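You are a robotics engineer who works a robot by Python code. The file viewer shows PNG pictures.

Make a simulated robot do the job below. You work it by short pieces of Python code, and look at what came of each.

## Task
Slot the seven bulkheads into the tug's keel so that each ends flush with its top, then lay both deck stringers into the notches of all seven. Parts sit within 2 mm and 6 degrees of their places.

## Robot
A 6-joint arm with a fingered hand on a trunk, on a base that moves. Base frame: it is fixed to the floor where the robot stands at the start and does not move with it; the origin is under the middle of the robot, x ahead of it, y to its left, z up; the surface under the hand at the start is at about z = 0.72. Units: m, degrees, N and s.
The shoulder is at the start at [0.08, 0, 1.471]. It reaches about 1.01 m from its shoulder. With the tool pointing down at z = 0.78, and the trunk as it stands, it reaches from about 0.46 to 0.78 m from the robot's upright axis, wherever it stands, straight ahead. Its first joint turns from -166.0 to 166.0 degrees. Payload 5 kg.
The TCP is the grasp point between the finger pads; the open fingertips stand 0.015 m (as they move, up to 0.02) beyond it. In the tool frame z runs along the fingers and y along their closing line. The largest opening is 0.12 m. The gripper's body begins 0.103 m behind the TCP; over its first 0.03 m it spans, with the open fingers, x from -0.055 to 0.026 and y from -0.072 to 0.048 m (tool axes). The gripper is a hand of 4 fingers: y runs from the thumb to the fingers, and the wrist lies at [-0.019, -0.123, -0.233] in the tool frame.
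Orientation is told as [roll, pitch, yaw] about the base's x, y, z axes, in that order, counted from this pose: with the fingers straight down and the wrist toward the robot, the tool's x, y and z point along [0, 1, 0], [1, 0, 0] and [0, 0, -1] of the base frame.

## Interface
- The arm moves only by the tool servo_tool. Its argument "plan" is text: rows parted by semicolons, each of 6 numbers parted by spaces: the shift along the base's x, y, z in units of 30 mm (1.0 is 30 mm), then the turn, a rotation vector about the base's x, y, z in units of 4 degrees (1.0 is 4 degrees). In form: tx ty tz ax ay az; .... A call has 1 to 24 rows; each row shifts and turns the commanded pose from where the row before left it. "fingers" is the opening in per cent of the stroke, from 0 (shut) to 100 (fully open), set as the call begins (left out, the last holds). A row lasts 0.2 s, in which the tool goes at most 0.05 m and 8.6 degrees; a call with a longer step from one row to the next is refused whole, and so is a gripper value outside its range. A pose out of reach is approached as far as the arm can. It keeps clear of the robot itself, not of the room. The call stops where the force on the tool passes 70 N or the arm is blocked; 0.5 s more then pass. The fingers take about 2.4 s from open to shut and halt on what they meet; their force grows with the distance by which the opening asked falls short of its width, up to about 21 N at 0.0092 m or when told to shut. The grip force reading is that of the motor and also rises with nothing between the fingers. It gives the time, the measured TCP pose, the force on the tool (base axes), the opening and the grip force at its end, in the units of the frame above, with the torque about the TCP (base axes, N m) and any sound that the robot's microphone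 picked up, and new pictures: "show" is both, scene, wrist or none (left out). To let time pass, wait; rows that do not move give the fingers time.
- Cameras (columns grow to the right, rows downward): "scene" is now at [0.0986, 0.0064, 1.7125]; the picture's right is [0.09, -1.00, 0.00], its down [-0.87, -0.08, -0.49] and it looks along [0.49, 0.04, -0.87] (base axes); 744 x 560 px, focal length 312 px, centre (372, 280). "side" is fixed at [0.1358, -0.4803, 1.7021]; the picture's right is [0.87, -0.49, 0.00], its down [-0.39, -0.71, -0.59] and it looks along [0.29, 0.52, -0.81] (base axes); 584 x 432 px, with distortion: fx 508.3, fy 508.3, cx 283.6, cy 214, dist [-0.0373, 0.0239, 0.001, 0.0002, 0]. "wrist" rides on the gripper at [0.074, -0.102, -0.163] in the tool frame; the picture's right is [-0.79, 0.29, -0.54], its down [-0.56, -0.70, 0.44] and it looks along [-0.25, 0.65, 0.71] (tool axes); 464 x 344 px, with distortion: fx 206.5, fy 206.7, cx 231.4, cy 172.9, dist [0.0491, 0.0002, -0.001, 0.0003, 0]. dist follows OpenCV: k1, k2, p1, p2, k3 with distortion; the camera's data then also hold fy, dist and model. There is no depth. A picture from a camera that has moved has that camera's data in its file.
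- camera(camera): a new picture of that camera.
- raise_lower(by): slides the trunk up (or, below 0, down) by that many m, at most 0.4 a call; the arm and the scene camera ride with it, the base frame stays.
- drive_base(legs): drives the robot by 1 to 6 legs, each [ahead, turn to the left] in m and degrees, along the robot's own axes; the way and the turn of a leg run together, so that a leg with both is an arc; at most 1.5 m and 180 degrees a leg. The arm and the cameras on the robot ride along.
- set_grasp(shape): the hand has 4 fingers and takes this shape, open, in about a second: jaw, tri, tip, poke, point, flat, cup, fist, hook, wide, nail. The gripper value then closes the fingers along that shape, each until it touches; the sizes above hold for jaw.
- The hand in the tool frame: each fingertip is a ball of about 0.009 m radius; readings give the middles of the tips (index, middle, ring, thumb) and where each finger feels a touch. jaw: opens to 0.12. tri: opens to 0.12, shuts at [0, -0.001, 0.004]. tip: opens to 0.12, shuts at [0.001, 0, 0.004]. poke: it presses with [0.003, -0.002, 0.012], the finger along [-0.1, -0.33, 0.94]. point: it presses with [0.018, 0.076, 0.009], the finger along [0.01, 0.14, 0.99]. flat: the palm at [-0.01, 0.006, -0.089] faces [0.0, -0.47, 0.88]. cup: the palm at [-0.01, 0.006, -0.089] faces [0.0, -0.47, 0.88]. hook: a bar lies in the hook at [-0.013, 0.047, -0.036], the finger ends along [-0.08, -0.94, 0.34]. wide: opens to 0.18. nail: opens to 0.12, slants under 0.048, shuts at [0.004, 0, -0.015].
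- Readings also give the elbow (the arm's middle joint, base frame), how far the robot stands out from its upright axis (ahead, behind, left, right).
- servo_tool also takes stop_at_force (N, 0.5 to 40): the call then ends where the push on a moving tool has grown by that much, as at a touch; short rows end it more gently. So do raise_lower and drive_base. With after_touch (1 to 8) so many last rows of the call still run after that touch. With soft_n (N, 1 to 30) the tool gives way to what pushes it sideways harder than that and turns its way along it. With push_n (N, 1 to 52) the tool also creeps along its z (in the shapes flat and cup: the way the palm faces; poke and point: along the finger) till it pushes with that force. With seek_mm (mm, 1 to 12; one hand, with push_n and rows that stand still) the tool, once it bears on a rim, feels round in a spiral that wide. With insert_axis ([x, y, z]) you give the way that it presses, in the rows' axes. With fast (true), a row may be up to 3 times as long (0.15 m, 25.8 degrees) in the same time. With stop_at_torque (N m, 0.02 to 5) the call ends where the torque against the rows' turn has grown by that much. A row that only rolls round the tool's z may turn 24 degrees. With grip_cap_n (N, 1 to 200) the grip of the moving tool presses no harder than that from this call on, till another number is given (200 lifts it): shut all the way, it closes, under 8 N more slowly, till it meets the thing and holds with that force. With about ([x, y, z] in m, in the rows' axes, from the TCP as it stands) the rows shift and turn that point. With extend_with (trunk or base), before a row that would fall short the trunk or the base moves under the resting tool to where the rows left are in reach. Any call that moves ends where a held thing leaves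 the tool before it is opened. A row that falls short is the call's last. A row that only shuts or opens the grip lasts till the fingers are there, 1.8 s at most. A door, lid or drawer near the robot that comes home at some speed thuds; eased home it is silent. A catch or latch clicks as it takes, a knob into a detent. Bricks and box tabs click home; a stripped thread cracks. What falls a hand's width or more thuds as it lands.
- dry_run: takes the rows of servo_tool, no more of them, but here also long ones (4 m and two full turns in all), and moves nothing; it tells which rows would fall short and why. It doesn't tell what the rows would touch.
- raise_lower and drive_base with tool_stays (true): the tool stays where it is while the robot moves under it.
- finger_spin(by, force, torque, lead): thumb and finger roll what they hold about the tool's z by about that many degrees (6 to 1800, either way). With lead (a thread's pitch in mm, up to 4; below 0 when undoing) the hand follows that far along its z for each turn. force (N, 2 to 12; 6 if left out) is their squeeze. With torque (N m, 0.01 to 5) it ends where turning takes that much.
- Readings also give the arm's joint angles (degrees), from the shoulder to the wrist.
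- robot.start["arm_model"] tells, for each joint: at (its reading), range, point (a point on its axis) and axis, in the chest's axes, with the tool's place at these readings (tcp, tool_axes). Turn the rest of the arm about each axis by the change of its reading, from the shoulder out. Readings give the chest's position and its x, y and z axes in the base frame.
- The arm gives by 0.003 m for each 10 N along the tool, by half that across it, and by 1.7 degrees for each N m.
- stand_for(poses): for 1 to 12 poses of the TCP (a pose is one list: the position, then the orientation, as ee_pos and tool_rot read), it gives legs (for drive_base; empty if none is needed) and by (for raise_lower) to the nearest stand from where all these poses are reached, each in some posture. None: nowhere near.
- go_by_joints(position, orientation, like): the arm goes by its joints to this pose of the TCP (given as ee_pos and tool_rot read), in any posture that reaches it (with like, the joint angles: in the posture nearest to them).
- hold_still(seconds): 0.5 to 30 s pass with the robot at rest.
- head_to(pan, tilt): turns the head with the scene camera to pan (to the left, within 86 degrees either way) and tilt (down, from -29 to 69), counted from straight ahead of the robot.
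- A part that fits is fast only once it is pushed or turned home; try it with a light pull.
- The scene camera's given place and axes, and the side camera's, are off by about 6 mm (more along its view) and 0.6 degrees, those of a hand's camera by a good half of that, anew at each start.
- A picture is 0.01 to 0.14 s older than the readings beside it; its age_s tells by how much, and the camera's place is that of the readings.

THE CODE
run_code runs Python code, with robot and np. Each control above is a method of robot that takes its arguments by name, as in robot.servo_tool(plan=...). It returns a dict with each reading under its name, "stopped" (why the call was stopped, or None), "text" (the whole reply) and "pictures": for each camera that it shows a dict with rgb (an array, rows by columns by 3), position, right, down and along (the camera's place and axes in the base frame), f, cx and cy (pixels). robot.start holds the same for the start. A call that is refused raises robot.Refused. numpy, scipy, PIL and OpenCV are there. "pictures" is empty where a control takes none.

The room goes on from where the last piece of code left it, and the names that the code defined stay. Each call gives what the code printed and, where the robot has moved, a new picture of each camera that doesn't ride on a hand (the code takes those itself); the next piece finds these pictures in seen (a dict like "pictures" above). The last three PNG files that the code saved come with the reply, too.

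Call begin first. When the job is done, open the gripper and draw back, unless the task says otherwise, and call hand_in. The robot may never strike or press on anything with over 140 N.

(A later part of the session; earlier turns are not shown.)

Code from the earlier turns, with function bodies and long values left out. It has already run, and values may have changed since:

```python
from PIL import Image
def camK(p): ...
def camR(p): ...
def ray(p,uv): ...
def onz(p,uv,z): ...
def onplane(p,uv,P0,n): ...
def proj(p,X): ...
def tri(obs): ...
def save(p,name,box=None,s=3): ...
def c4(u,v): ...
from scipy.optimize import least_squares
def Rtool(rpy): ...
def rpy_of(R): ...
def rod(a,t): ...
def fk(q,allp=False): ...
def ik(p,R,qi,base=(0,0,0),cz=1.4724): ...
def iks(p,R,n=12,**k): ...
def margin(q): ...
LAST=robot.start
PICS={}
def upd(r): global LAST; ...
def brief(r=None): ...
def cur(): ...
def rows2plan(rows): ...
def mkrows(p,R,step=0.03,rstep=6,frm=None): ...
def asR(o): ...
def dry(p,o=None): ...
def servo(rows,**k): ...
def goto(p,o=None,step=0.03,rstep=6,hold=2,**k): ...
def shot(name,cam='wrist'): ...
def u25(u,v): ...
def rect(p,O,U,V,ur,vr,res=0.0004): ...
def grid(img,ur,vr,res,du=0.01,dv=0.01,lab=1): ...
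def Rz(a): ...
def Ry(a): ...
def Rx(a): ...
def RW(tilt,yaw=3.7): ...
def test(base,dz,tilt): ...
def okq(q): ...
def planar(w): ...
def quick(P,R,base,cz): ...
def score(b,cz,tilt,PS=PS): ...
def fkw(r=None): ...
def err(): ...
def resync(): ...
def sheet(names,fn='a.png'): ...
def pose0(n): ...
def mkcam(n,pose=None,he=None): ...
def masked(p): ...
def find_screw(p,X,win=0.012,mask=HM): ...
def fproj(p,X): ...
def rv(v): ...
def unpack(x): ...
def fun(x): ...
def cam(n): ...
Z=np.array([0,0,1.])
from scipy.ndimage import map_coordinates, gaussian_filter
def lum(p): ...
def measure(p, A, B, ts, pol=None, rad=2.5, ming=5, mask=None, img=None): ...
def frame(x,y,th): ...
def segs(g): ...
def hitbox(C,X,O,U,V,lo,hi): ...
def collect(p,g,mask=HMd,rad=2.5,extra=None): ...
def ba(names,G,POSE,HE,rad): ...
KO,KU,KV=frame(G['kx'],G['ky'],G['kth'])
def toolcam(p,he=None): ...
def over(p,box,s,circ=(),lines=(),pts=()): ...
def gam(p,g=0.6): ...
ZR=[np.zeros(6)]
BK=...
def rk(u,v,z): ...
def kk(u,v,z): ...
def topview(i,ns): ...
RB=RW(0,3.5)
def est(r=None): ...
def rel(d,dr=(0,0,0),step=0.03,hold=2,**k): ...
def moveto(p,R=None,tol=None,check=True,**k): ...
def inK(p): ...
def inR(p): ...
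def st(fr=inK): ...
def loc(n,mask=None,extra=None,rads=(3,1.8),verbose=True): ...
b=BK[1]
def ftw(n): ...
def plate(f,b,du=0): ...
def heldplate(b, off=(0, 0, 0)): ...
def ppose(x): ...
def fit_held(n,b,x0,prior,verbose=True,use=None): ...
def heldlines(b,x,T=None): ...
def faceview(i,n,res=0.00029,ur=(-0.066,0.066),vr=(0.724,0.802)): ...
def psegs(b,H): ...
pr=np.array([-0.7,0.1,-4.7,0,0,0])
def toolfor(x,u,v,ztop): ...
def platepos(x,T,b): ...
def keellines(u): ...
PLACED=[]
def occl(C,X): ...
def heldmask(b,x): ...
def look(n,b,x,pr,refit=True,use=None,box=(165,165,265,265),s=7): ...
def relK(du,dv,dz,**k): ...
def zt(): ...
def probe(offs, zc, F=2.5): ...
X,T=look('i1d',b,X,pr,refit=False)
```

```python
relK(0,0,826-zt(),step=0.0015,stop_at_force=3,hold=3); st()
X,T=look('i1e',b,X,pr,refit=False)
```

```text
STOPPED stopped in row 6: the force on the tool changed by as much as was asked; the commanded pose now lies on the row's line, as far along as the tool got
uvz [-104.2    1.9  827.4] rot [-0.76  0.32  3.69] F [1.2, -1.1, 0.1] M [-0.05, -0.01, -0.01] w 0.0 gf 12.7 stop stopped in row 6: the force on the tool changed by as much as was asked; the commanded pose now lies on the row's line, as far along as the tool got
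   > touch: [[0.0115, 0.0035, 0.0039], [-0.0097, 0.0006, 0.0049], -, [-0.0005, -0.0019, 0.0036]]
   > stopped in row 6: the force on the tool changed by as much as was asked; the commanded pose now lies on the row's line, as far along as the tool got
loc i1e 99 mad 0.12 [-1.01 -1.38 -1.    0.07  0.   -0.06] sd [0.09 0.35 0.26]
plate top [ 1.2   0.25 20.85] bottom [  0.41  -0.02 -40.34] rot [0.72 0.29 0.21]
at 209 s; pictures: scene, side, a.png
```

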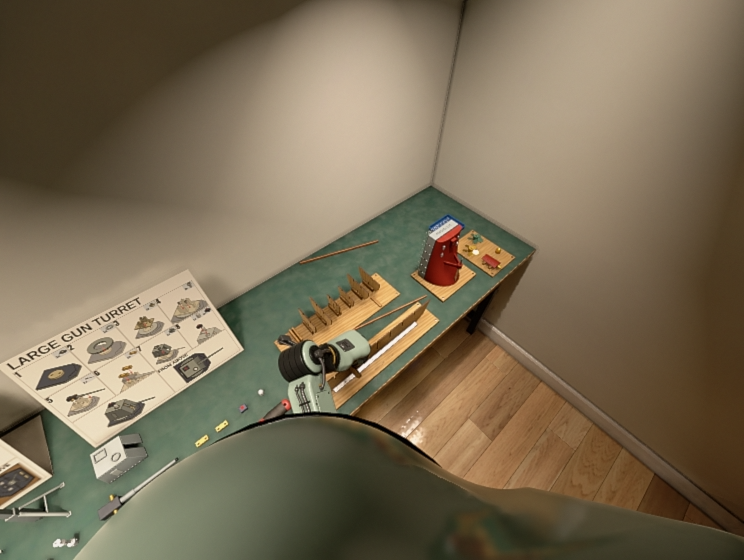

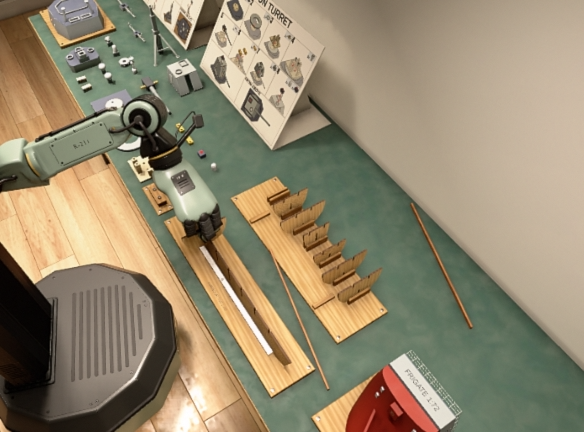

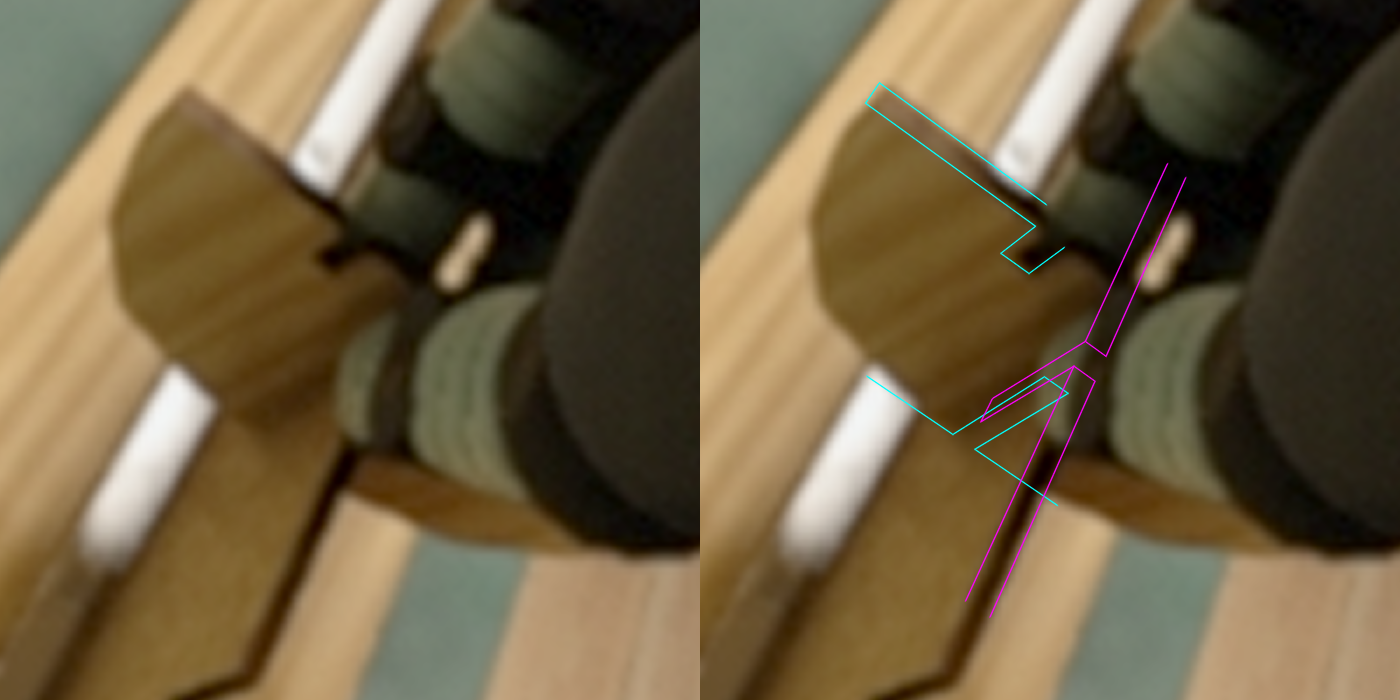

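```python
r=servo(ZR*7,fingers=12); st()
relK(0,0,25,step=0.01); st()
def placedlines(i,dz=0):
    bb=BK[i]; u=(bb['slot']-4)*52; w=bb['w']; z=810+dz; L=[]
    for a,c in((-w,-22.5),(-17.5,17.5),(22.5,w)): L.append(([kk(u-2,a,z),kk(u-2,c,z),kk(u+2,c,z),kk(u+2,a,z),kk(u-2,a,z)],(0,255,255)))
    return L
def check(n,i,box=(150,165,270,285),s=5.8):
    shot(n); loc(n,extra=occl); p=gam(cam(n),0.7)
    Image.fromarray(np.hstack([over(p,box,s),over(p,box,s,lines=placedlines(i)+keellines((BK[i]['slot']-4)*52)[:4])])).save('a.png')
PLACED.append(1); check('c1a',1)
```

```text
uvz [-104.1    1.9  826.8] rot [-0.73  0.36  3.61] F [0.06, 0.15, 1.01] M [0.01, 0.0, 0.01] w 0.016 gf 0.2 stop None
uvz [-104.3    1.6  852.3] rot [-0.78  0.29  3.58] F [-0.13, 0.12, 0.14] M [0.01, 0.0, 0.01] w 0.0163 gf 0.1 stop None
loc c1a 105 mad 0.12 [-0.74 -0.64 -0.8   0.06 -0.01  0.03] sd [0.11 0.38 0.29]
at 213 s; pictures: scene, side, a.png
```

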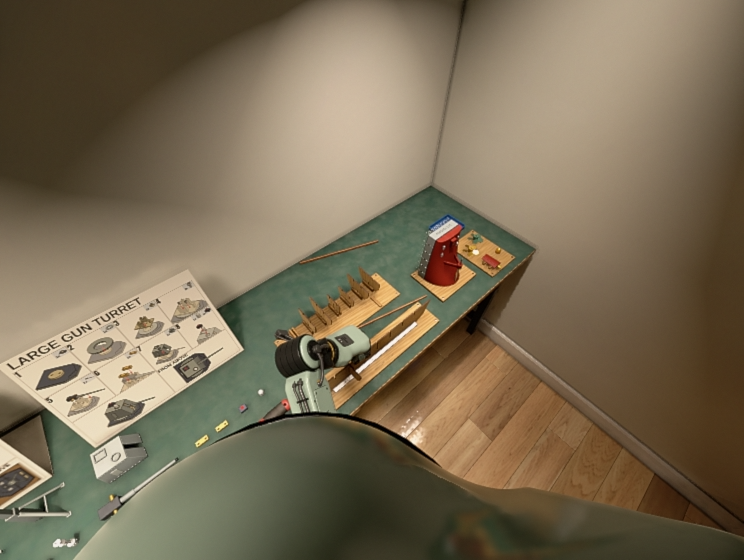

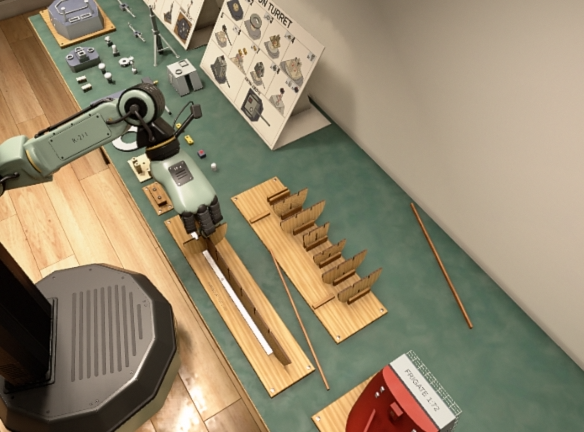

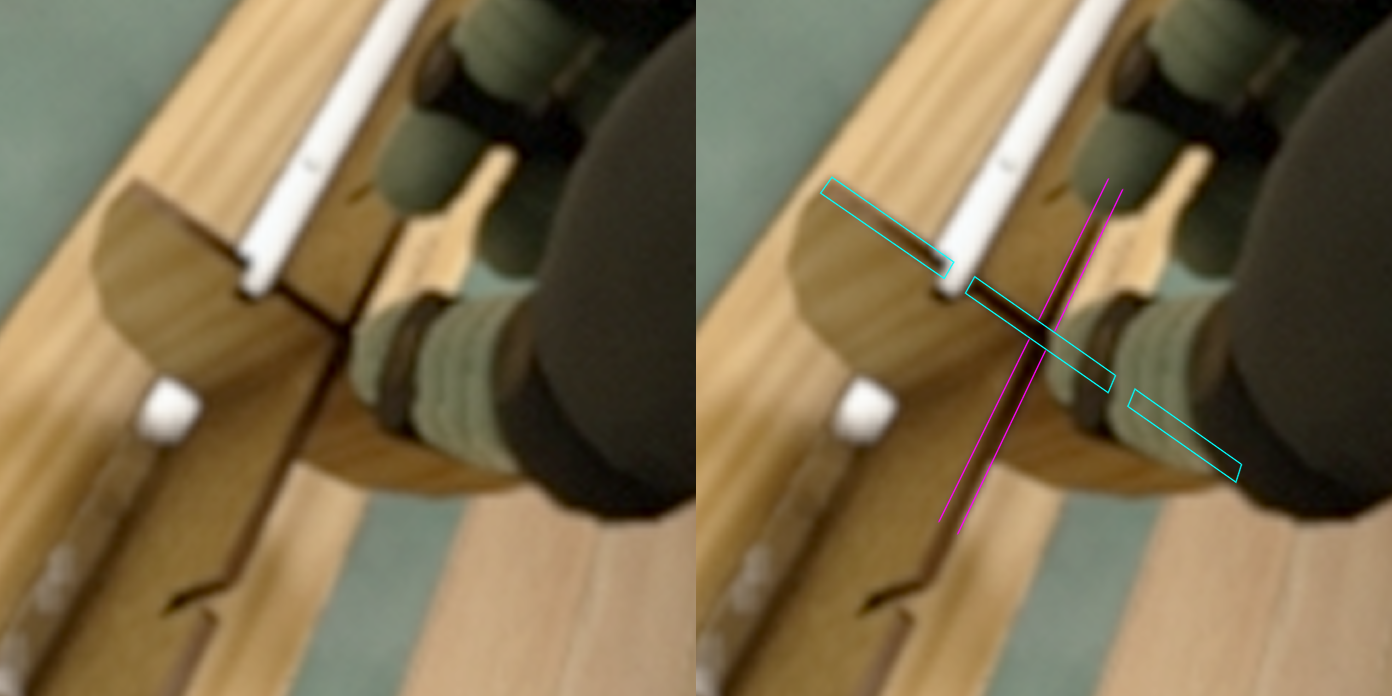

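```python
def pick(i,dv=0,depth=6.5):
    b=BK[i]; zg=b['top']+4.3-depth
    p=est()[0]
    if p[2]<0.86: relK(0,0,865-zt(),hold=0,fingers=16)
    moveto(rk(b['u'],b['v']+dv,865),RB,fingers=16)
    moveto(rk(b['u'],b['v']+dv,b['top']+22),RB,tol=0.0007)
    n='g%da'%i; shot(n); T=loc(n,extra=occl); off=T[0]-est()[0]
    moveto(rk(b['u'],b['v']+dv,zg)-off,RB,step=0.008,stop_at_force=5)
    if LAST['stopped']: st(inR); return None
    moveto(rk(b['u'],b['v']+dv,zg)-off,RB); st(inR)
    servo(ZR*4,fingers=7); servo(ZR*7,fingers=0,grip_cap_n=12); st(inR)
    n='g%dc'%i; shot(n); T=loc(n,extra=occl); q=inR(T[0]); pr=np.array([b['v']-q[1],0.1,q[2]-b['top'],0,0,0]); print('prior',pr)
    if 'touch' not in LAST['text']: return None
    rel([0,0,0.024],step=0.006,stop_at_force=6); 
    if LAST['stopped']: st(inR); return None
    rel([0,0,0.892-est()[0][2]],step=0.025); st(inR)
    return pr
def touch():
    l=[l for l in LAST['text'].split('\n') if l.startswith('touch')]
    return np.array(eval(l[0].split(':')[1].replace('-,','').replace(', -]',']')))*1000 if l else None
def carry(i,pr):
    b=BK[i]; U=(b['slot']-4)*52
    moveto(kk(U,-pr[0],895),RB); n='g%df'%i; shot(n); t=touch(); y0=np.degrees(np.arctan2(t[0,1]-t[1,1],t[0,0]-t[1,0])) if len(t)==3 else 0; print('touch yaw',y0)
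    x=pr.copy(); x[3]=np.clip(y0,1.5,4.5); x[4]=1
    x=fit_held(n,b,x,pr); x=fit_held(n,b,x,pr)
    Image.fromarray(over(toolcam(gam(PICS[n],0.7)),(150,150,270,270),7,lines=heldlines(b,x))).save('b.png')
    return x
i=2; b=BK[i]; pr=pick(i)
if pr is not None: X=carry(i,pr)
```

```text
loc g2a 26 mad 0.16 [-0.69 -0.75  0.66 -0.01  0.01  0.  ] sd [0.28 0.25 0.34]
uvz [-105.5   33.6  787.2] rot [-0.11  0.02 -0.15] F [0.0, -0.06, 0.37] M [0.04, 0.04, -0.01] w 0.021 gf 0.0 stop None
uvz [-105.4   33.7  787.3] rot [-0.1   0.02 -0.15] F [0.22, -0.53, 0.26] M [-0.01, -0.03, -0.04] w 0.0001 gf 12.1 stop None
   > touch: [[0.0115, 0.0006, 0.0052], [-0.0113, 0.0008, 0.0048], -, [0.0001, -0.0032, 0.003]]
loc g2c 24 mad 0.20 [-0.93 -0.03  0.16 -0.01  0.   -0.  ] sd [0.26 0.6  0.3 ]
prior [-0.0322  0.1    -3.0847  0.      0.      0.    ]
uvz [-107.7   34.8  891.6] rot [ 0.17  0.32 -0.1 ] F [0.14, 0.07, 0.08] M [0.01, 0.0, 0.01] w 0.0001 gf 12.4 stop None
   > touch: [[0.0117, 0.0014, 0.0047], [-0.0119, 0.0021, 0.0043], -, [0.0003, -0.0031, 0.0024]]
touch yaw -1.8626209493066788
held g2f [ 0.22 -0.05 -3.04 -2.98  1.97 -1.41] sd [0.2  0.4  0.39 1.02 0.59 0.39] {'t2': (1, 0.1), 'b1': (1, 0.15), 'b2': (4, 0.0), 's1': (4, -0.09), 'e': (4, -0.08)}
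held g2f [ 0.24 -0.42 -2.89 -3.39  1.55 -1.39] sd [0.21 0.59 0.45 1.03 0.76 0.41] {'t2': (8, 0.07), 'b1': (1, 0.2), 'b2': (4, -0.02), 's1': (4, -0.07), 'e': (4, -0.07)}
at 230 s; pictures: scene, side, b.png
```

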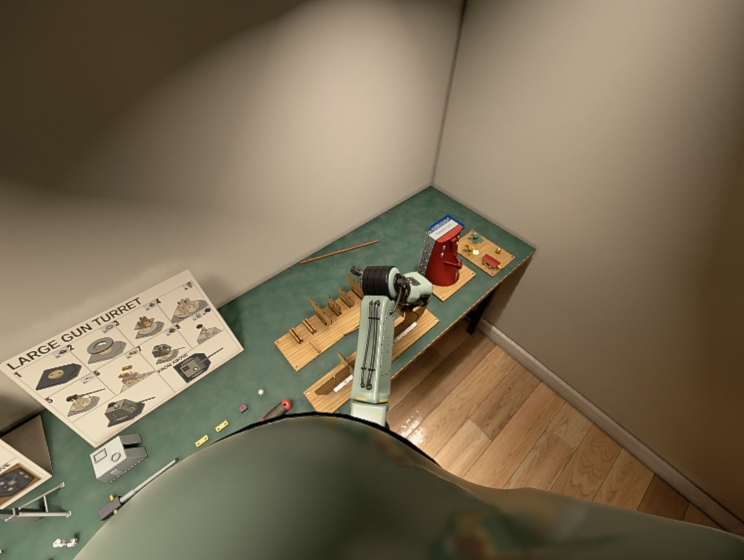

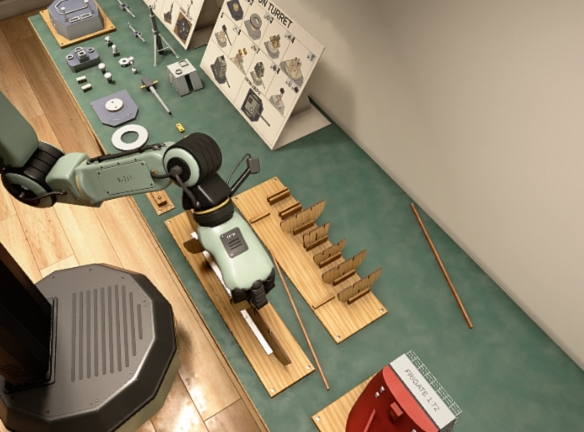

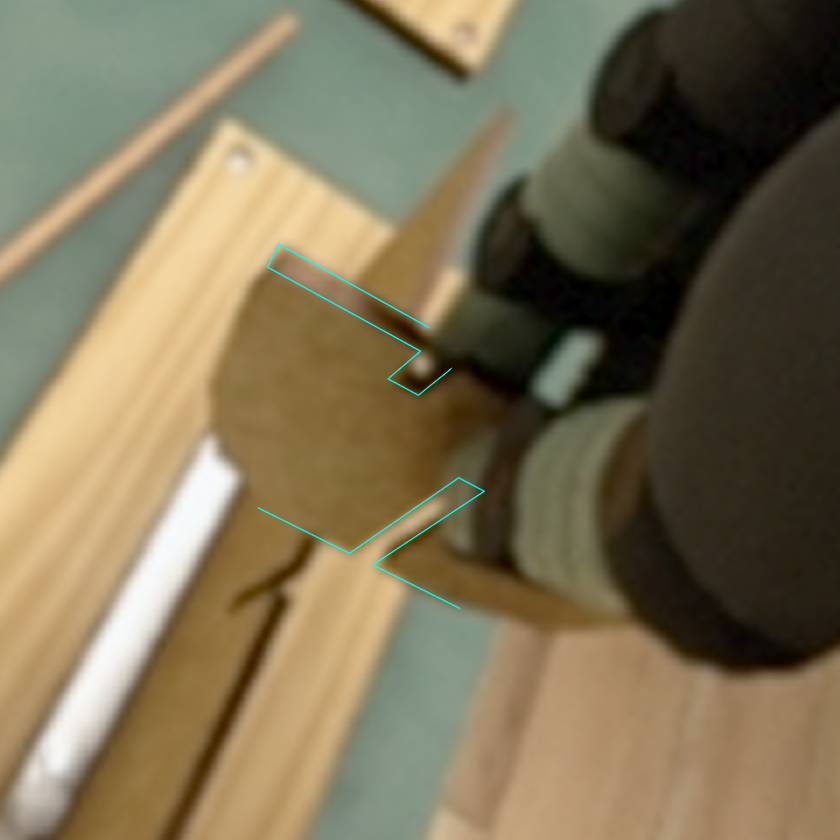

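```python
import inspect
def fit_held(n,b,x0,prior,verbose=True,use=None,sd=np.array([0.8,0.4,0.4,6,4,1.5])):
    p=toolcam(PICS[n]); H=b['top']-726.3; S=psegs(b,H); x=np.array(x0,float); I=gaussian_filter(np.log(p['rgb'].astype(float)@[.299,.587,.114]+10)*80,0.5)
    for rad in (2.4,1.8,1.5,1.4):
        t,R=ppose(x); P=[];UV=[];NN=[];KK=[]
        for k,(A,B,m,pol) in S.items():
            if use and k not in use: continue
            A=np.array(A)/1000;B=np.array(B)/1000
            for q in measure(p,t+R@A,t+R@B,(np.arange(m)+.5)/m,pol=None if pol is None else R@pol,rad=rad,ming=4,img=I):
                P.append(A+(B-A)*q[0]);UV.append(q[1]);NN.append(q[2]);KK.append(k)
        P=np.array(P);UV=np.array(UV);NN=np.array(NN)
        def f(x):
            t,R=ppose(x); return np.r_[((fproj(p,t+P@R.T)-UV)*NN).sum(1)/0.35,(x-prior)/sd]
        s=least_squares(f,x,loss='soft_l1'); x=s.x
    if verbose: print('held',n,x.round(2),'sd',np.sqrt(np.diag(np.linalg.inv(s.jac.T@s.jac))).round(2),{k:(KK.count(k),round(float(np.mean([r for r,j in zip(s.fun,KK) if j==k]))*.35,2)) for k in S if k in KK})
    return x
def tmid():
    t=touch(); return ((t[0,1]+t[1,1])/2+t[2,1])/2
pr[1]=(tmid()-0.7)/2; X=fit_held('g2f',b,X,pr)
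def hover(b,X,pr,n):
    H=b['top']-726.3; U=(b['slot']-4)*52
    moveto(*toolfor(X,U,0,810+H+12)); moveto(*toolfor(X,U,0.5,810+H+4.5),tol=0.0006,step=0.004); st()
    return look(n,b,X,pr)
X,T=hover(b,X,pr,'i2a')
```

```text
held g2f [ 0.23 -1.06 -2.99 -2.31  0.77 -1.59] sd [0.19 0.37 0.39 0.78 0.53 0.39] {'t2': (8, 0.01), 'b1': (1, -0.01), 'b2': (4, 0.0), 's1': (4, -0.0), 'e': (4, -0.01)}
uvz [104.9   0.5 876.1] rot [-0.4  -1.93 -2.1 ] F [-0.43, 0.5, -0.19] M [-0.05, 0.0, -0.01] w 0.0001 gf 12.6 stop None
   > touch: [[0.0124, 0.0008, 0.0048], [-0.0125, 0.0019, 0.0042], -, [0.0012, -0.0034, 0.0033]]
held i2a [ 0.25 -0.88 -3.09 -2.52  1.02 -1.85] sd [0.19 0.36 0.38 0.84 0.59 0.45] {'t2': (6, -0.0), 'b2': (4, 0.0), 's1': (4, -0.1), 'e': (4, -0.0)}
loc i2a 71 mad 0.12 [-0.89 -0.17 -0.74 -0.01  0.02 -0.01] sd [0.14 0.35 0.39]
plate top [ 0.21 -0.01 68.5 ] bottom [-0.3   0.01  4.3 ] rot [0.45 0.01 0.44]
at 233 s; pictures: scene, side, a.png
```

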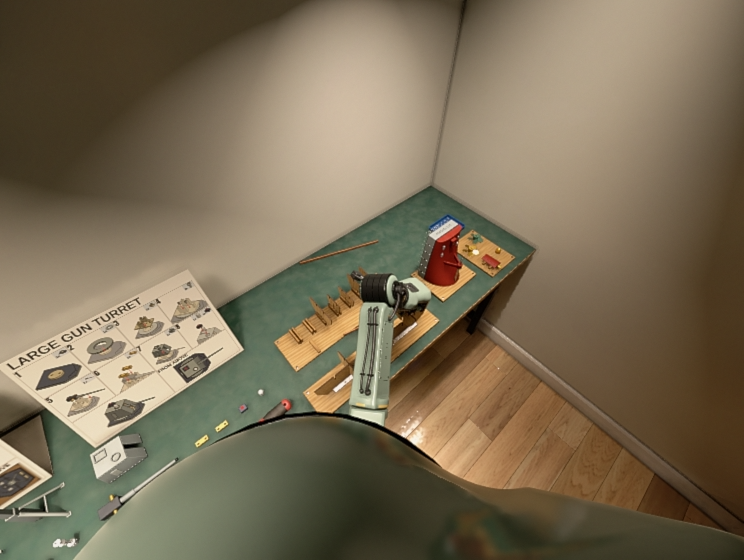

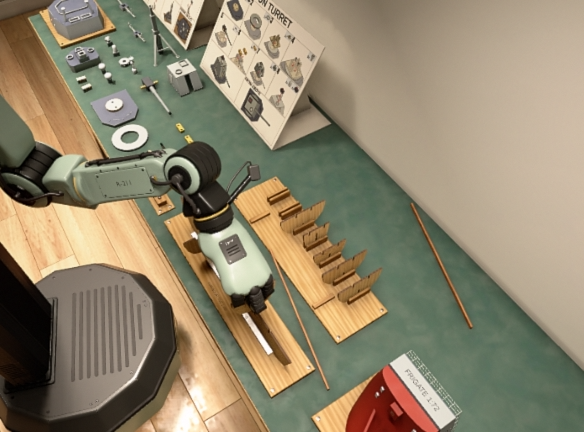

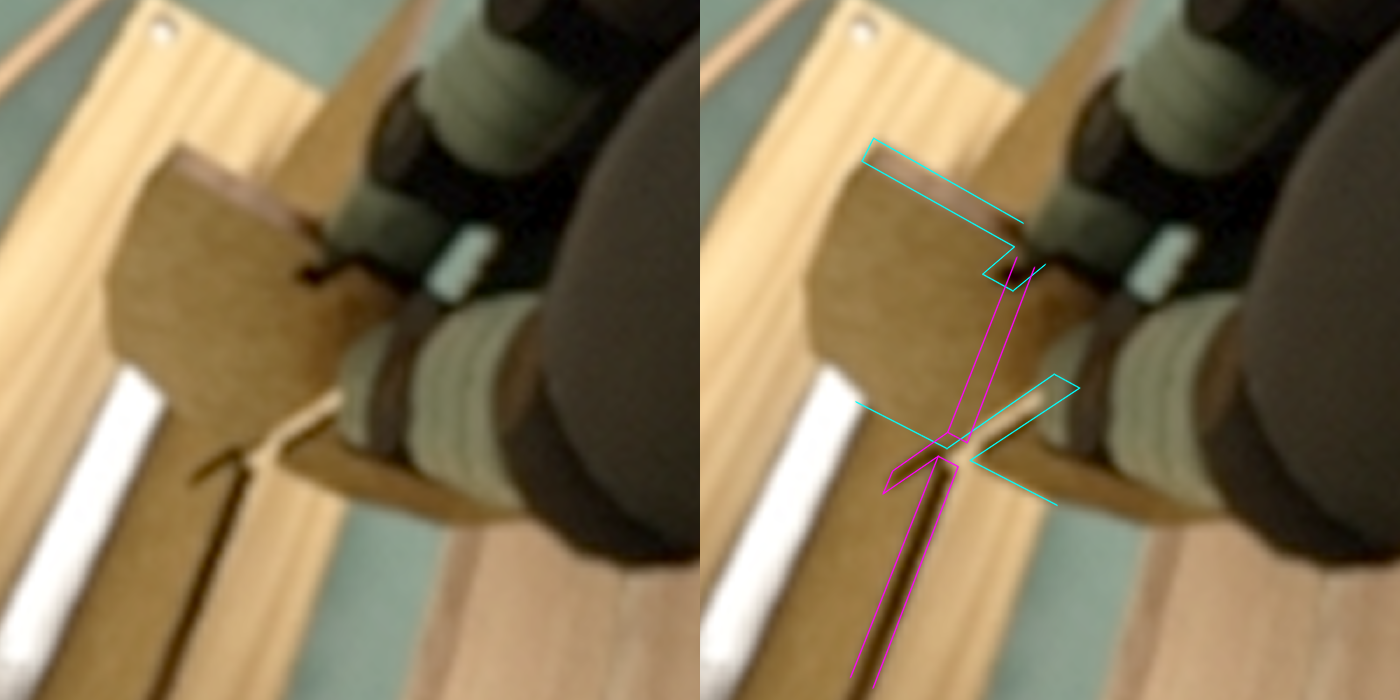

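```python
def descend(z=828,F=2.5):
    while zt()>z+0.8:
        relK(0,0,max(z-zt(),-36),step=0.002,stop_at_force=F)
        if LAST['stopped']: break
    print('z',zt().round(1),'F',LAST.get('mean force',LAST['force']))
relK(0.5,0,0); descend()
X,T=look('i2b',b,X,pr,refit=False)
```

```text
z 826.7 F [-0.41, -0.02, 0.0]
loc i2b 54 mad 0.16 [-0.43 -1.48  0.13 -0.01  0.01 -0.01] sd [0.11 0.46 0.4 ]
plate top [ 1.06  0.02 19.98] bottom [  0.44  -0.14 -44.22] rot [0.54 0.17 0.45]
at 240 s; pictures: scene, side, a.png
```

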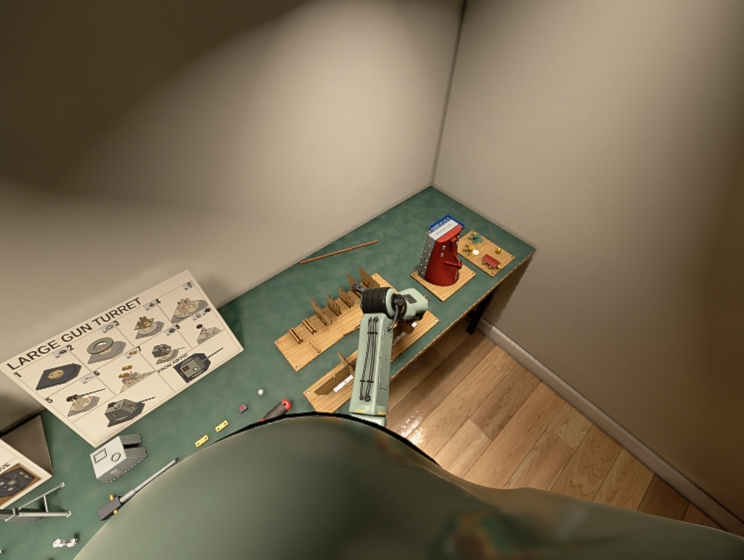

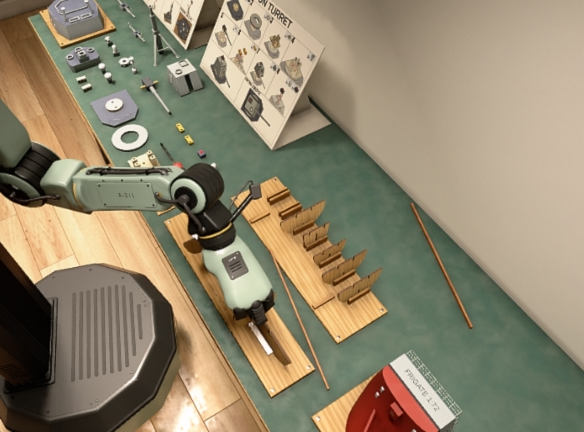

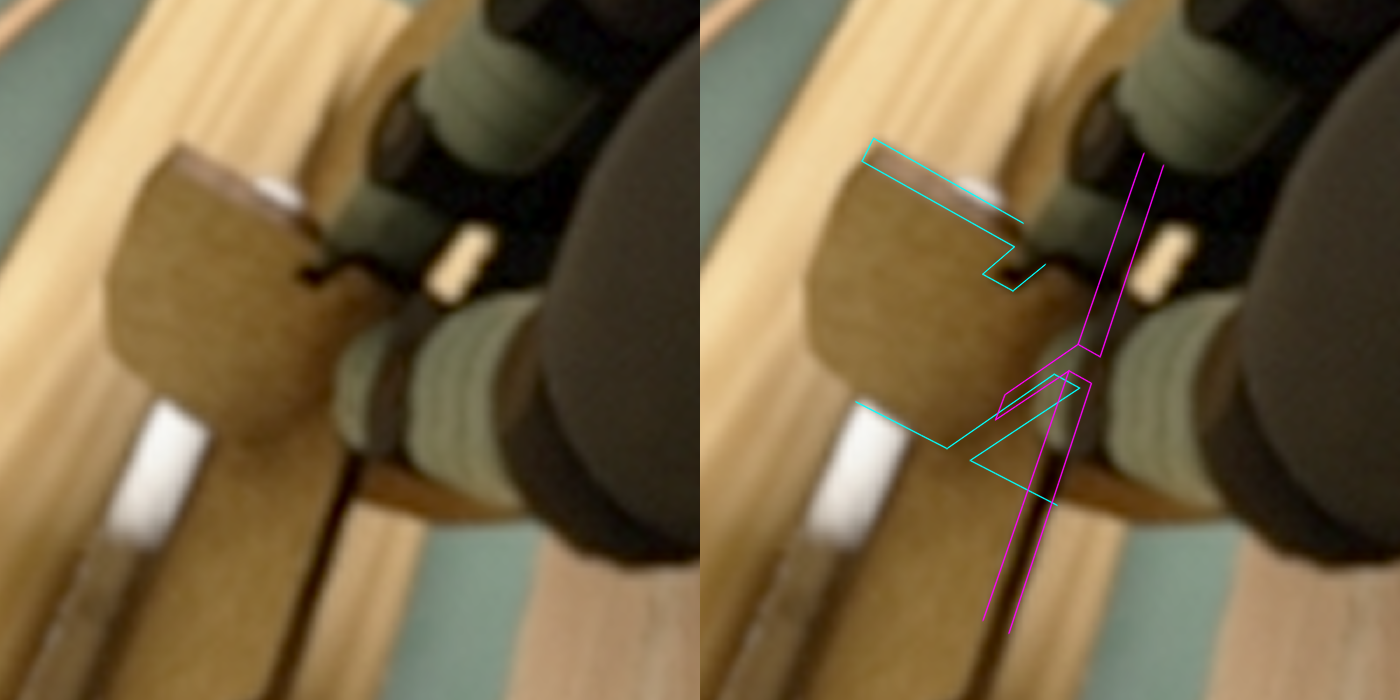

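```python
relK(0,0,-3,step=0.0007,stop_at_force=2.5); st()
def release(i,n):
    servo(ZR*7,fingers=12); relK(0,0,25,step=0.01); st(); 
    if i not in PLACED: PLACED.append(i)
    check(n,i)
if LAST['stopped']: relK(0,0,0.8)
release(2,'c2a')
```

```text
STOPPED stopped in row 4: the force on the tool changed by as much as was asked; the commanded pose now lies on the row's line, as far along as the tool got
uvz [104.9   0.3 827.1] rot [-0.37 -1.89 -2.17] F [-0.4, -0.1, 1.4] M [-0.03, -0.02, 0.04] w 0.0001 gf 11.9 stop stopped in row 4: the force on the tool changed by as much as was asked; the commanded pose now lies on the row's line, as far along as the tool got
   > touch: [[0.0116, 0.0008, 0.0054], [-0.0118, 0.0013, 0.004], -, [0.0001, -0.0027, 0.0039]]
   > stopped in row 4: the force on the tool changed by as much as was asked; the commanded pose now lies on the row's line, as far along as the tool got
uvz [104.6   0.5 852. ] rot [-0.39 -1.87 -2.11] F [0.28, 0.32, 0.58] M [-0.02, -0.02, 0.03] w 0.0148 gf 0.1 stop None
loc c2a 59 mad 0.10 [-1.27 -0.47 -0.59 -0.01  0.01  0.  ] sd [0.12 0.37 0.36]
at 245 s; pictures: scene, side, a.png
```

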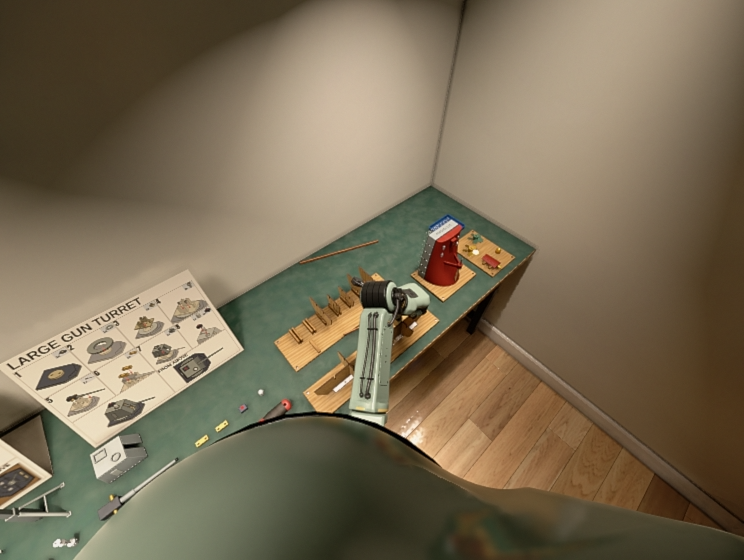

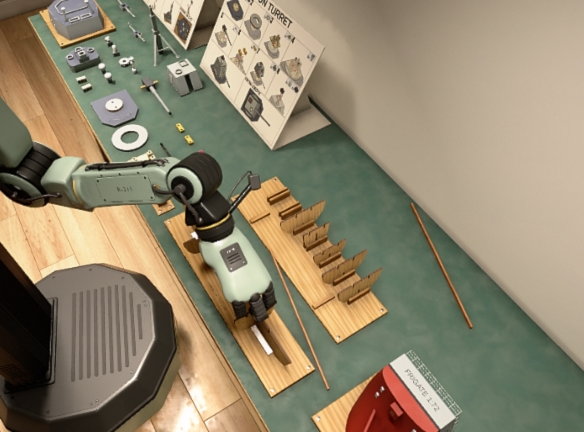

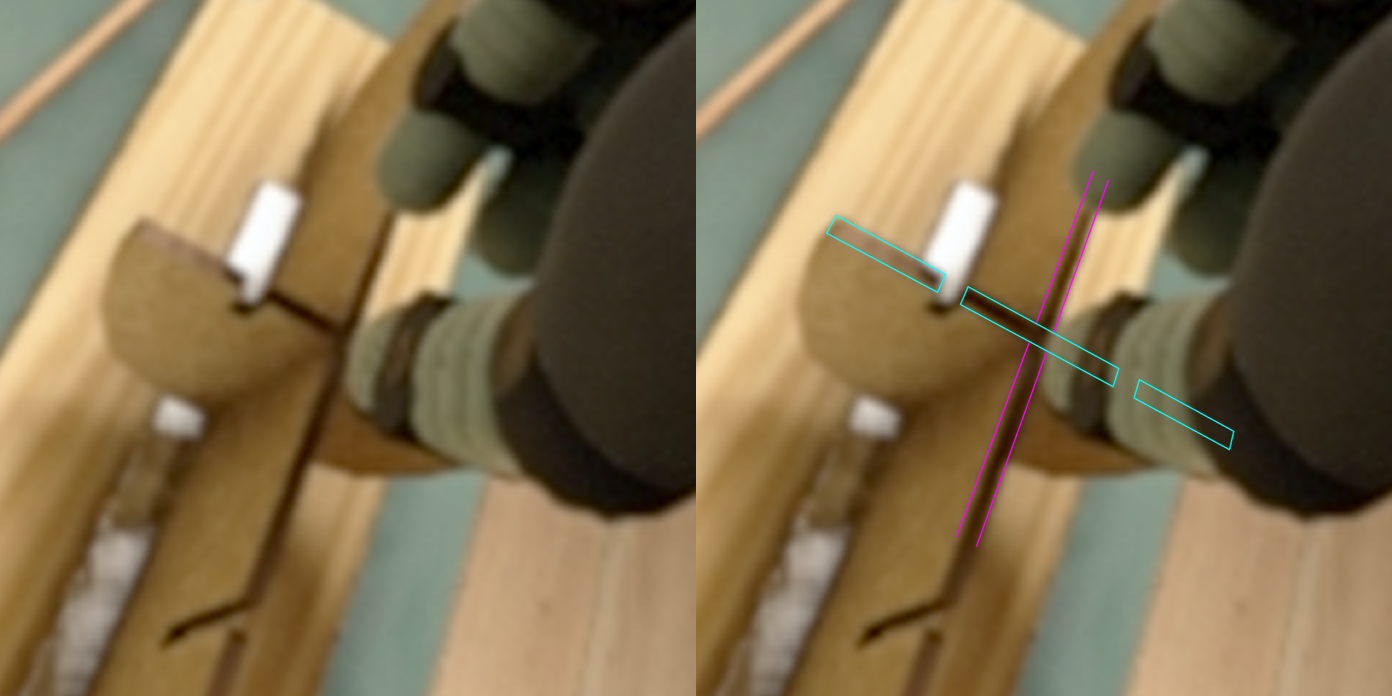

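```python
def carry(i,pr):
    b=BK[i]; U=(b['slot']-4)*52; ts=[touch()]
    moveto(kk(U,-pr[0],895),RB); n='g%df'%i; shot(n); ts.append(touch()); t=np.mean(ts,axis=0)
    y0=np.degrees(np.arctan2(t[0,1]-t[1,1],t[0,0]-t[1,0])); pr[1]=((t[0,1]+t[1,1])/2+t[2,1])/2; print('touch yaw',y0,'mid',pr[1])
    x=pr.copy(); x[3]=y0; x[4]=1
    x=fit_held(n,b,x,pr,verbose=False); x=fit_held(n,b,x,pr)
    Image.fromarray(over(toolcam(gam(PICS[n],0.7)),(150,150,270,270),5,lines=heldlines(b,x))).save('b.png')
    return x
i=3; b=BK[i]; pr=pick(i)
if pr is not None:
    X=carry(i,pr); X,T=hover(b,X,pr,'i3a')
```

```text
loc g3a 18 mad 0.07 [-0.24 -0.01  1.01 -0.    0.01 -0.  ] sd [0.56 0.6  0.56]
uvz [-53.1  34.4 789.8] rot [-0.16  0.06  0.26] F [-0.39, -0.32, -0.29] M [0.0, 0.0, -0.02] w 0.0182 gf 0.0 stop None
uvz [-52.8  34.3 789.8] rot [-0.25  0.03  0.17] F [0.14, -0.52, 0.22] M [-0.04, -0.02, -0.03] w 0.0003 gf 12.5 stop None
   > touch: [[0.011, 0.0006, 0.0051], [-0.0112, 0.0014, 0.0039], -, [0.0002, -0.002, 0.003]]
loc g3c 19 mad 0.03 [-0.46 -0.02  0.92  0.    0.01  0.  ] sd [0.62 0.6  0.53]
prior [-1.1641  0.1    -3.2727  0.      0.      0.    ]
uvz [-54.7  33.1 889.4] rot [-0.14  0.15  0.22] F [-0.44, 0.08, 0.47] M [-0.02, 0.02, 0.01] w 0.0003 gf 12.4 stop None
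   > touch: [[0.011, 0.0009, 0.0052], [-0.0113, 0.0019, 0.0041], -, [0.0008, -0.0031, 0.0026]]
touch yaw -2.945507380676645 mid -0.7375000000000002
held g3f [-0.87 -0.74 -3.28 -1.96  1.17 -1.47] sd [0.27 0.36 0.38 0.73 0.54 0.46] {'t2': (6, -0.06), 'b2': (4, 0.0), 's1': (4, -0.01), 'e': (1, -0.08)}
uvz [  0.7   1.7 879.7] rot [-1.13 -1.67 -2.07] F [0.49, 0.02, -0.24] M [0.0, 0.02, 0.01] w 0.0003 gf 11.9 stop None
   > touch: [[0.011, 0.001, 0.0059], [-0.0107, 0.0013, 0.0032], -, [-0.0001, -0.0022, 0.0021]]
held i3a [-0.33 -0.66 -3.34 -1.54  1.34 -2.51] sd [0.17 0.35 0.38 0.7  0.5  0.49] {'t2': (8, -0.01), 'b1': (1, -0.33), 'b2': (4, 0.08), 's1': (4, -0.17), 'e': (4, -0.07)}
loc i3a 73 mad 0.10 [-0.17  0.09 -0.5   0.01 -0.   -0.  ] sd [0.13 0.44 0.34]
plate top [ 0.05  1.46 72.53] bottom [-0.08  0.38  4.84] rot [ 0.05  0.92 -0.51]
at 264 s; pictures: scene, side, b.png, a.png
```

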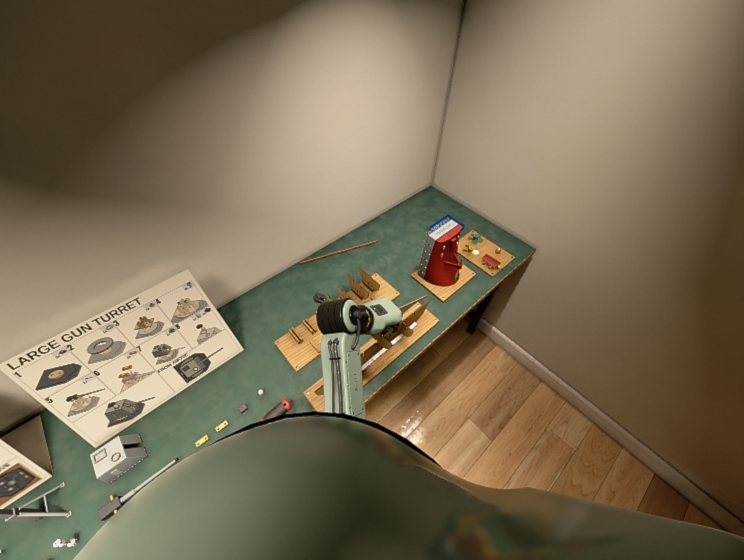

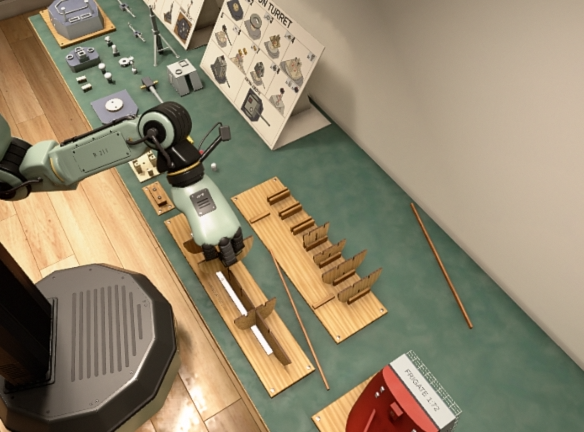

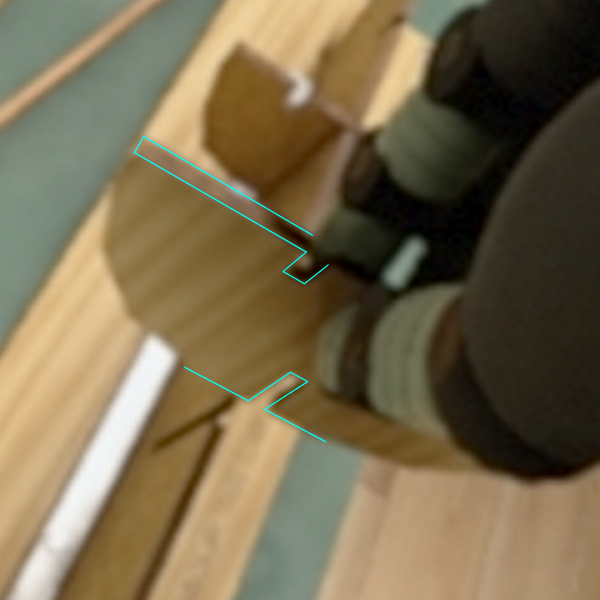

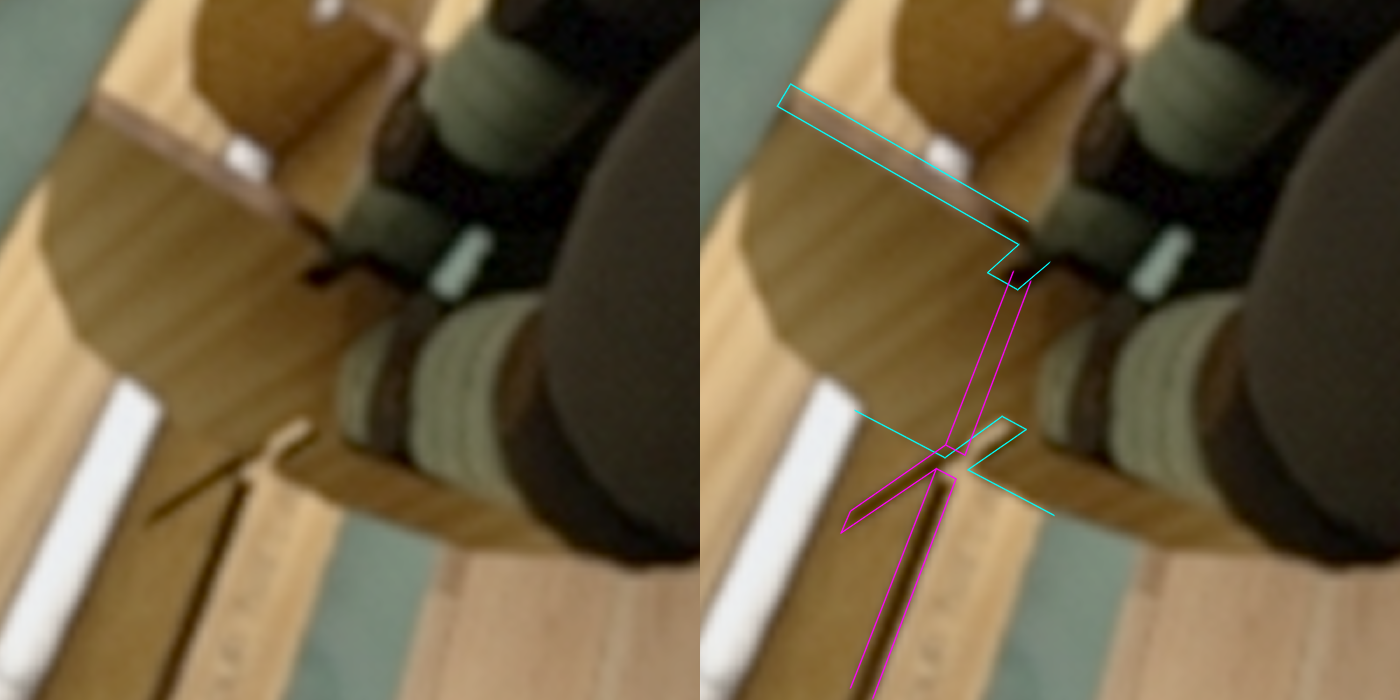

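```python
def trim(b,X,T,du=0.5,dv=0,rotfrac=0.7):
    a,c,r=platepos(X,T,b); U=(b['slot']-4)*52
    dr=-r*np.array([rotfrac*0.5,rotfrac,0]); piv=kk(*c); p=T[0]
    d=rv(dr)@(p-piv)+piv-p+(KU*(U+du-c[0])+KV*(dv-c[1]))/1000
    rel(d,dr)
trim(b,X,T,0.3); descend(828.5)
X,T=look('i3b',b,X,pr,refit=False)
```

```text
z 827.8 F [-0.1, 0.98, 0.02]
loc i3b 66 mad 0.15 [-0.33 -0.13  0.18  0.   -0.   -0.02] sd [0.1  0.44 0.29]
plate top [ 0.81 -0.74 21.3 ] bottom [  0.51  -1.24 -46.4 ] rot [ 0.22  0.44 -0.47]
at 272 s; pictures: scene, side, a.png
```

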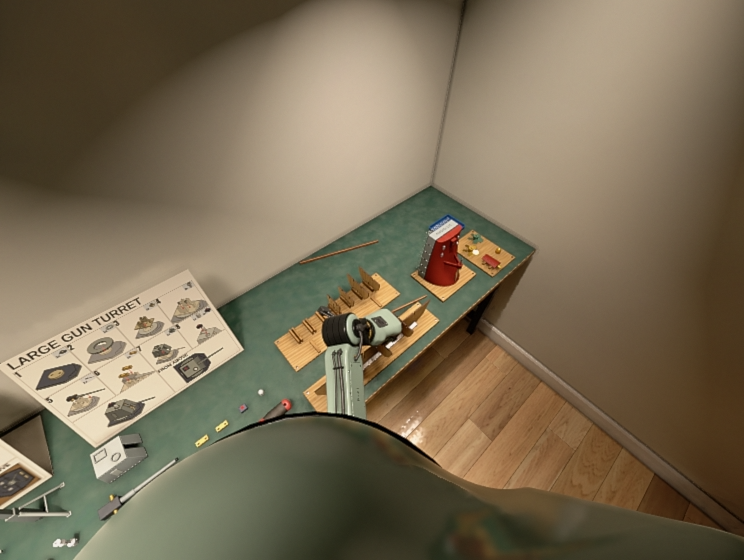

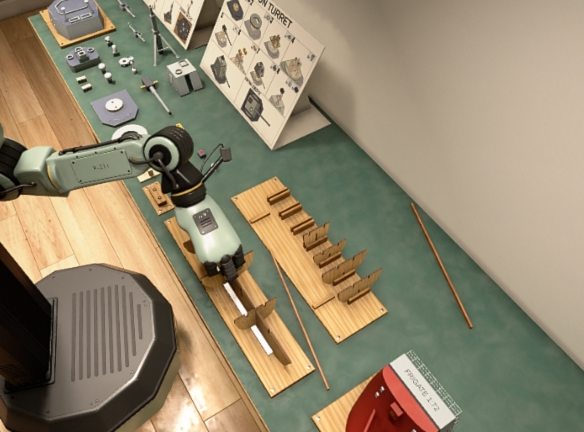

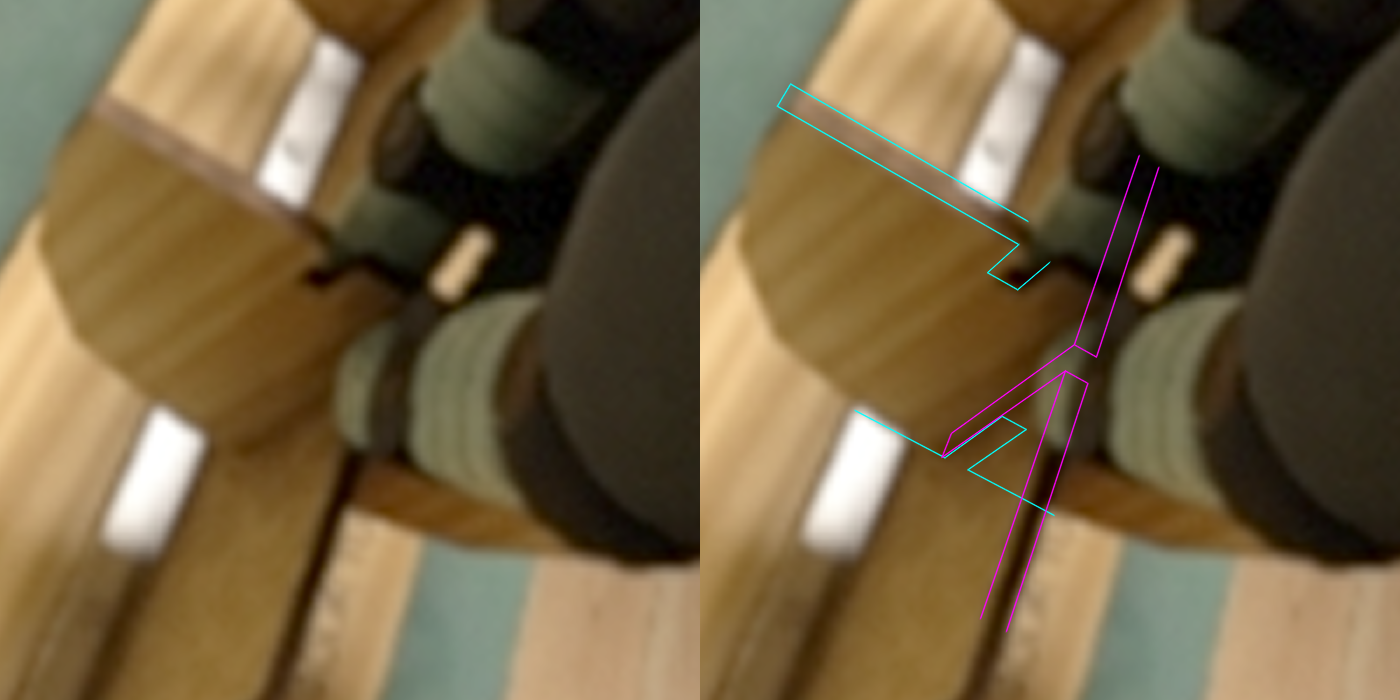

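```python
relK(-0.3,0.8,0); st()
relK(0,0,-3,step=0.0007,stop_at_force=2.5); st()
X,T=look('i3c',b,X,pr,refit=False)
if platepos(X,T,b)[1][2]<810-46.5:
    if LAST['stopped']: relK(0,0,0.5)
    release(3,'c3a')
```

```text
uvz [  1.4   0.9 828.6] rot [-1.01 -2.18 -1.98] F [0.31, -0.29, 0.19] M [0.0, 0.02, -0.01] w 0.0003 gf 12.1 stop None
   > touch: [[0.0113, 0.0013, 0.0048], [-0.0116, 0.0023, 0.0042], -, [-0.0003, -0.003, 0.0033]]
STOPPED stopped in row 6: the force on the tool changed by as much as was asked; the commanded pose now lies on the row's line, as far along as the tool got
uvz [  1.9   0.9 827.1] rot [-1.02 -2.21 -2.06] F [0.4, 0.0, 0.3] M [0.01, -0.01, -0.01] w 0.0003 gf 12.0 stop stopped in row 6: the force on the tool changed by as much as was asked; the commanded pose now lies on the row's line, as far along as the tool got
   > touch: [[0.011, 0.0011, 0.0045], [-0.0105, 0.0014, 0.0029], -, [-0.0004, -0.0031, 0.0039]]
   > stopped in row 6: the force on the tool changed by as much as was asked; the commanded pose now lies on the row's line, as far along as the tool got
loc i3c 62 mad 0.14 [-0.45  0.58 -0.82  0.02  0.   -0.  ] sd [0.11 0.56 0.35]
plate top [ 0.73  0.41 19.67] bottom [  0.51  -0.03 -48.03] rot [ 0.16  0.38 -0.5 ]
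uvz [  1.8   0.7 853.1] rot [-1.07 -2.23 -2.11] F [-0.11, 0.17, -0.14] M [-0.01, 0.01, -0.01] w 0.015 gf 0.2 stop None
loc c3a 68 mad 0.11 [-0.39  0.8  -1.43  0.01  0.    0.01] sd [0.12 0.62 0.4 ]
at 279 s; pictures: scene, side, a.png
```

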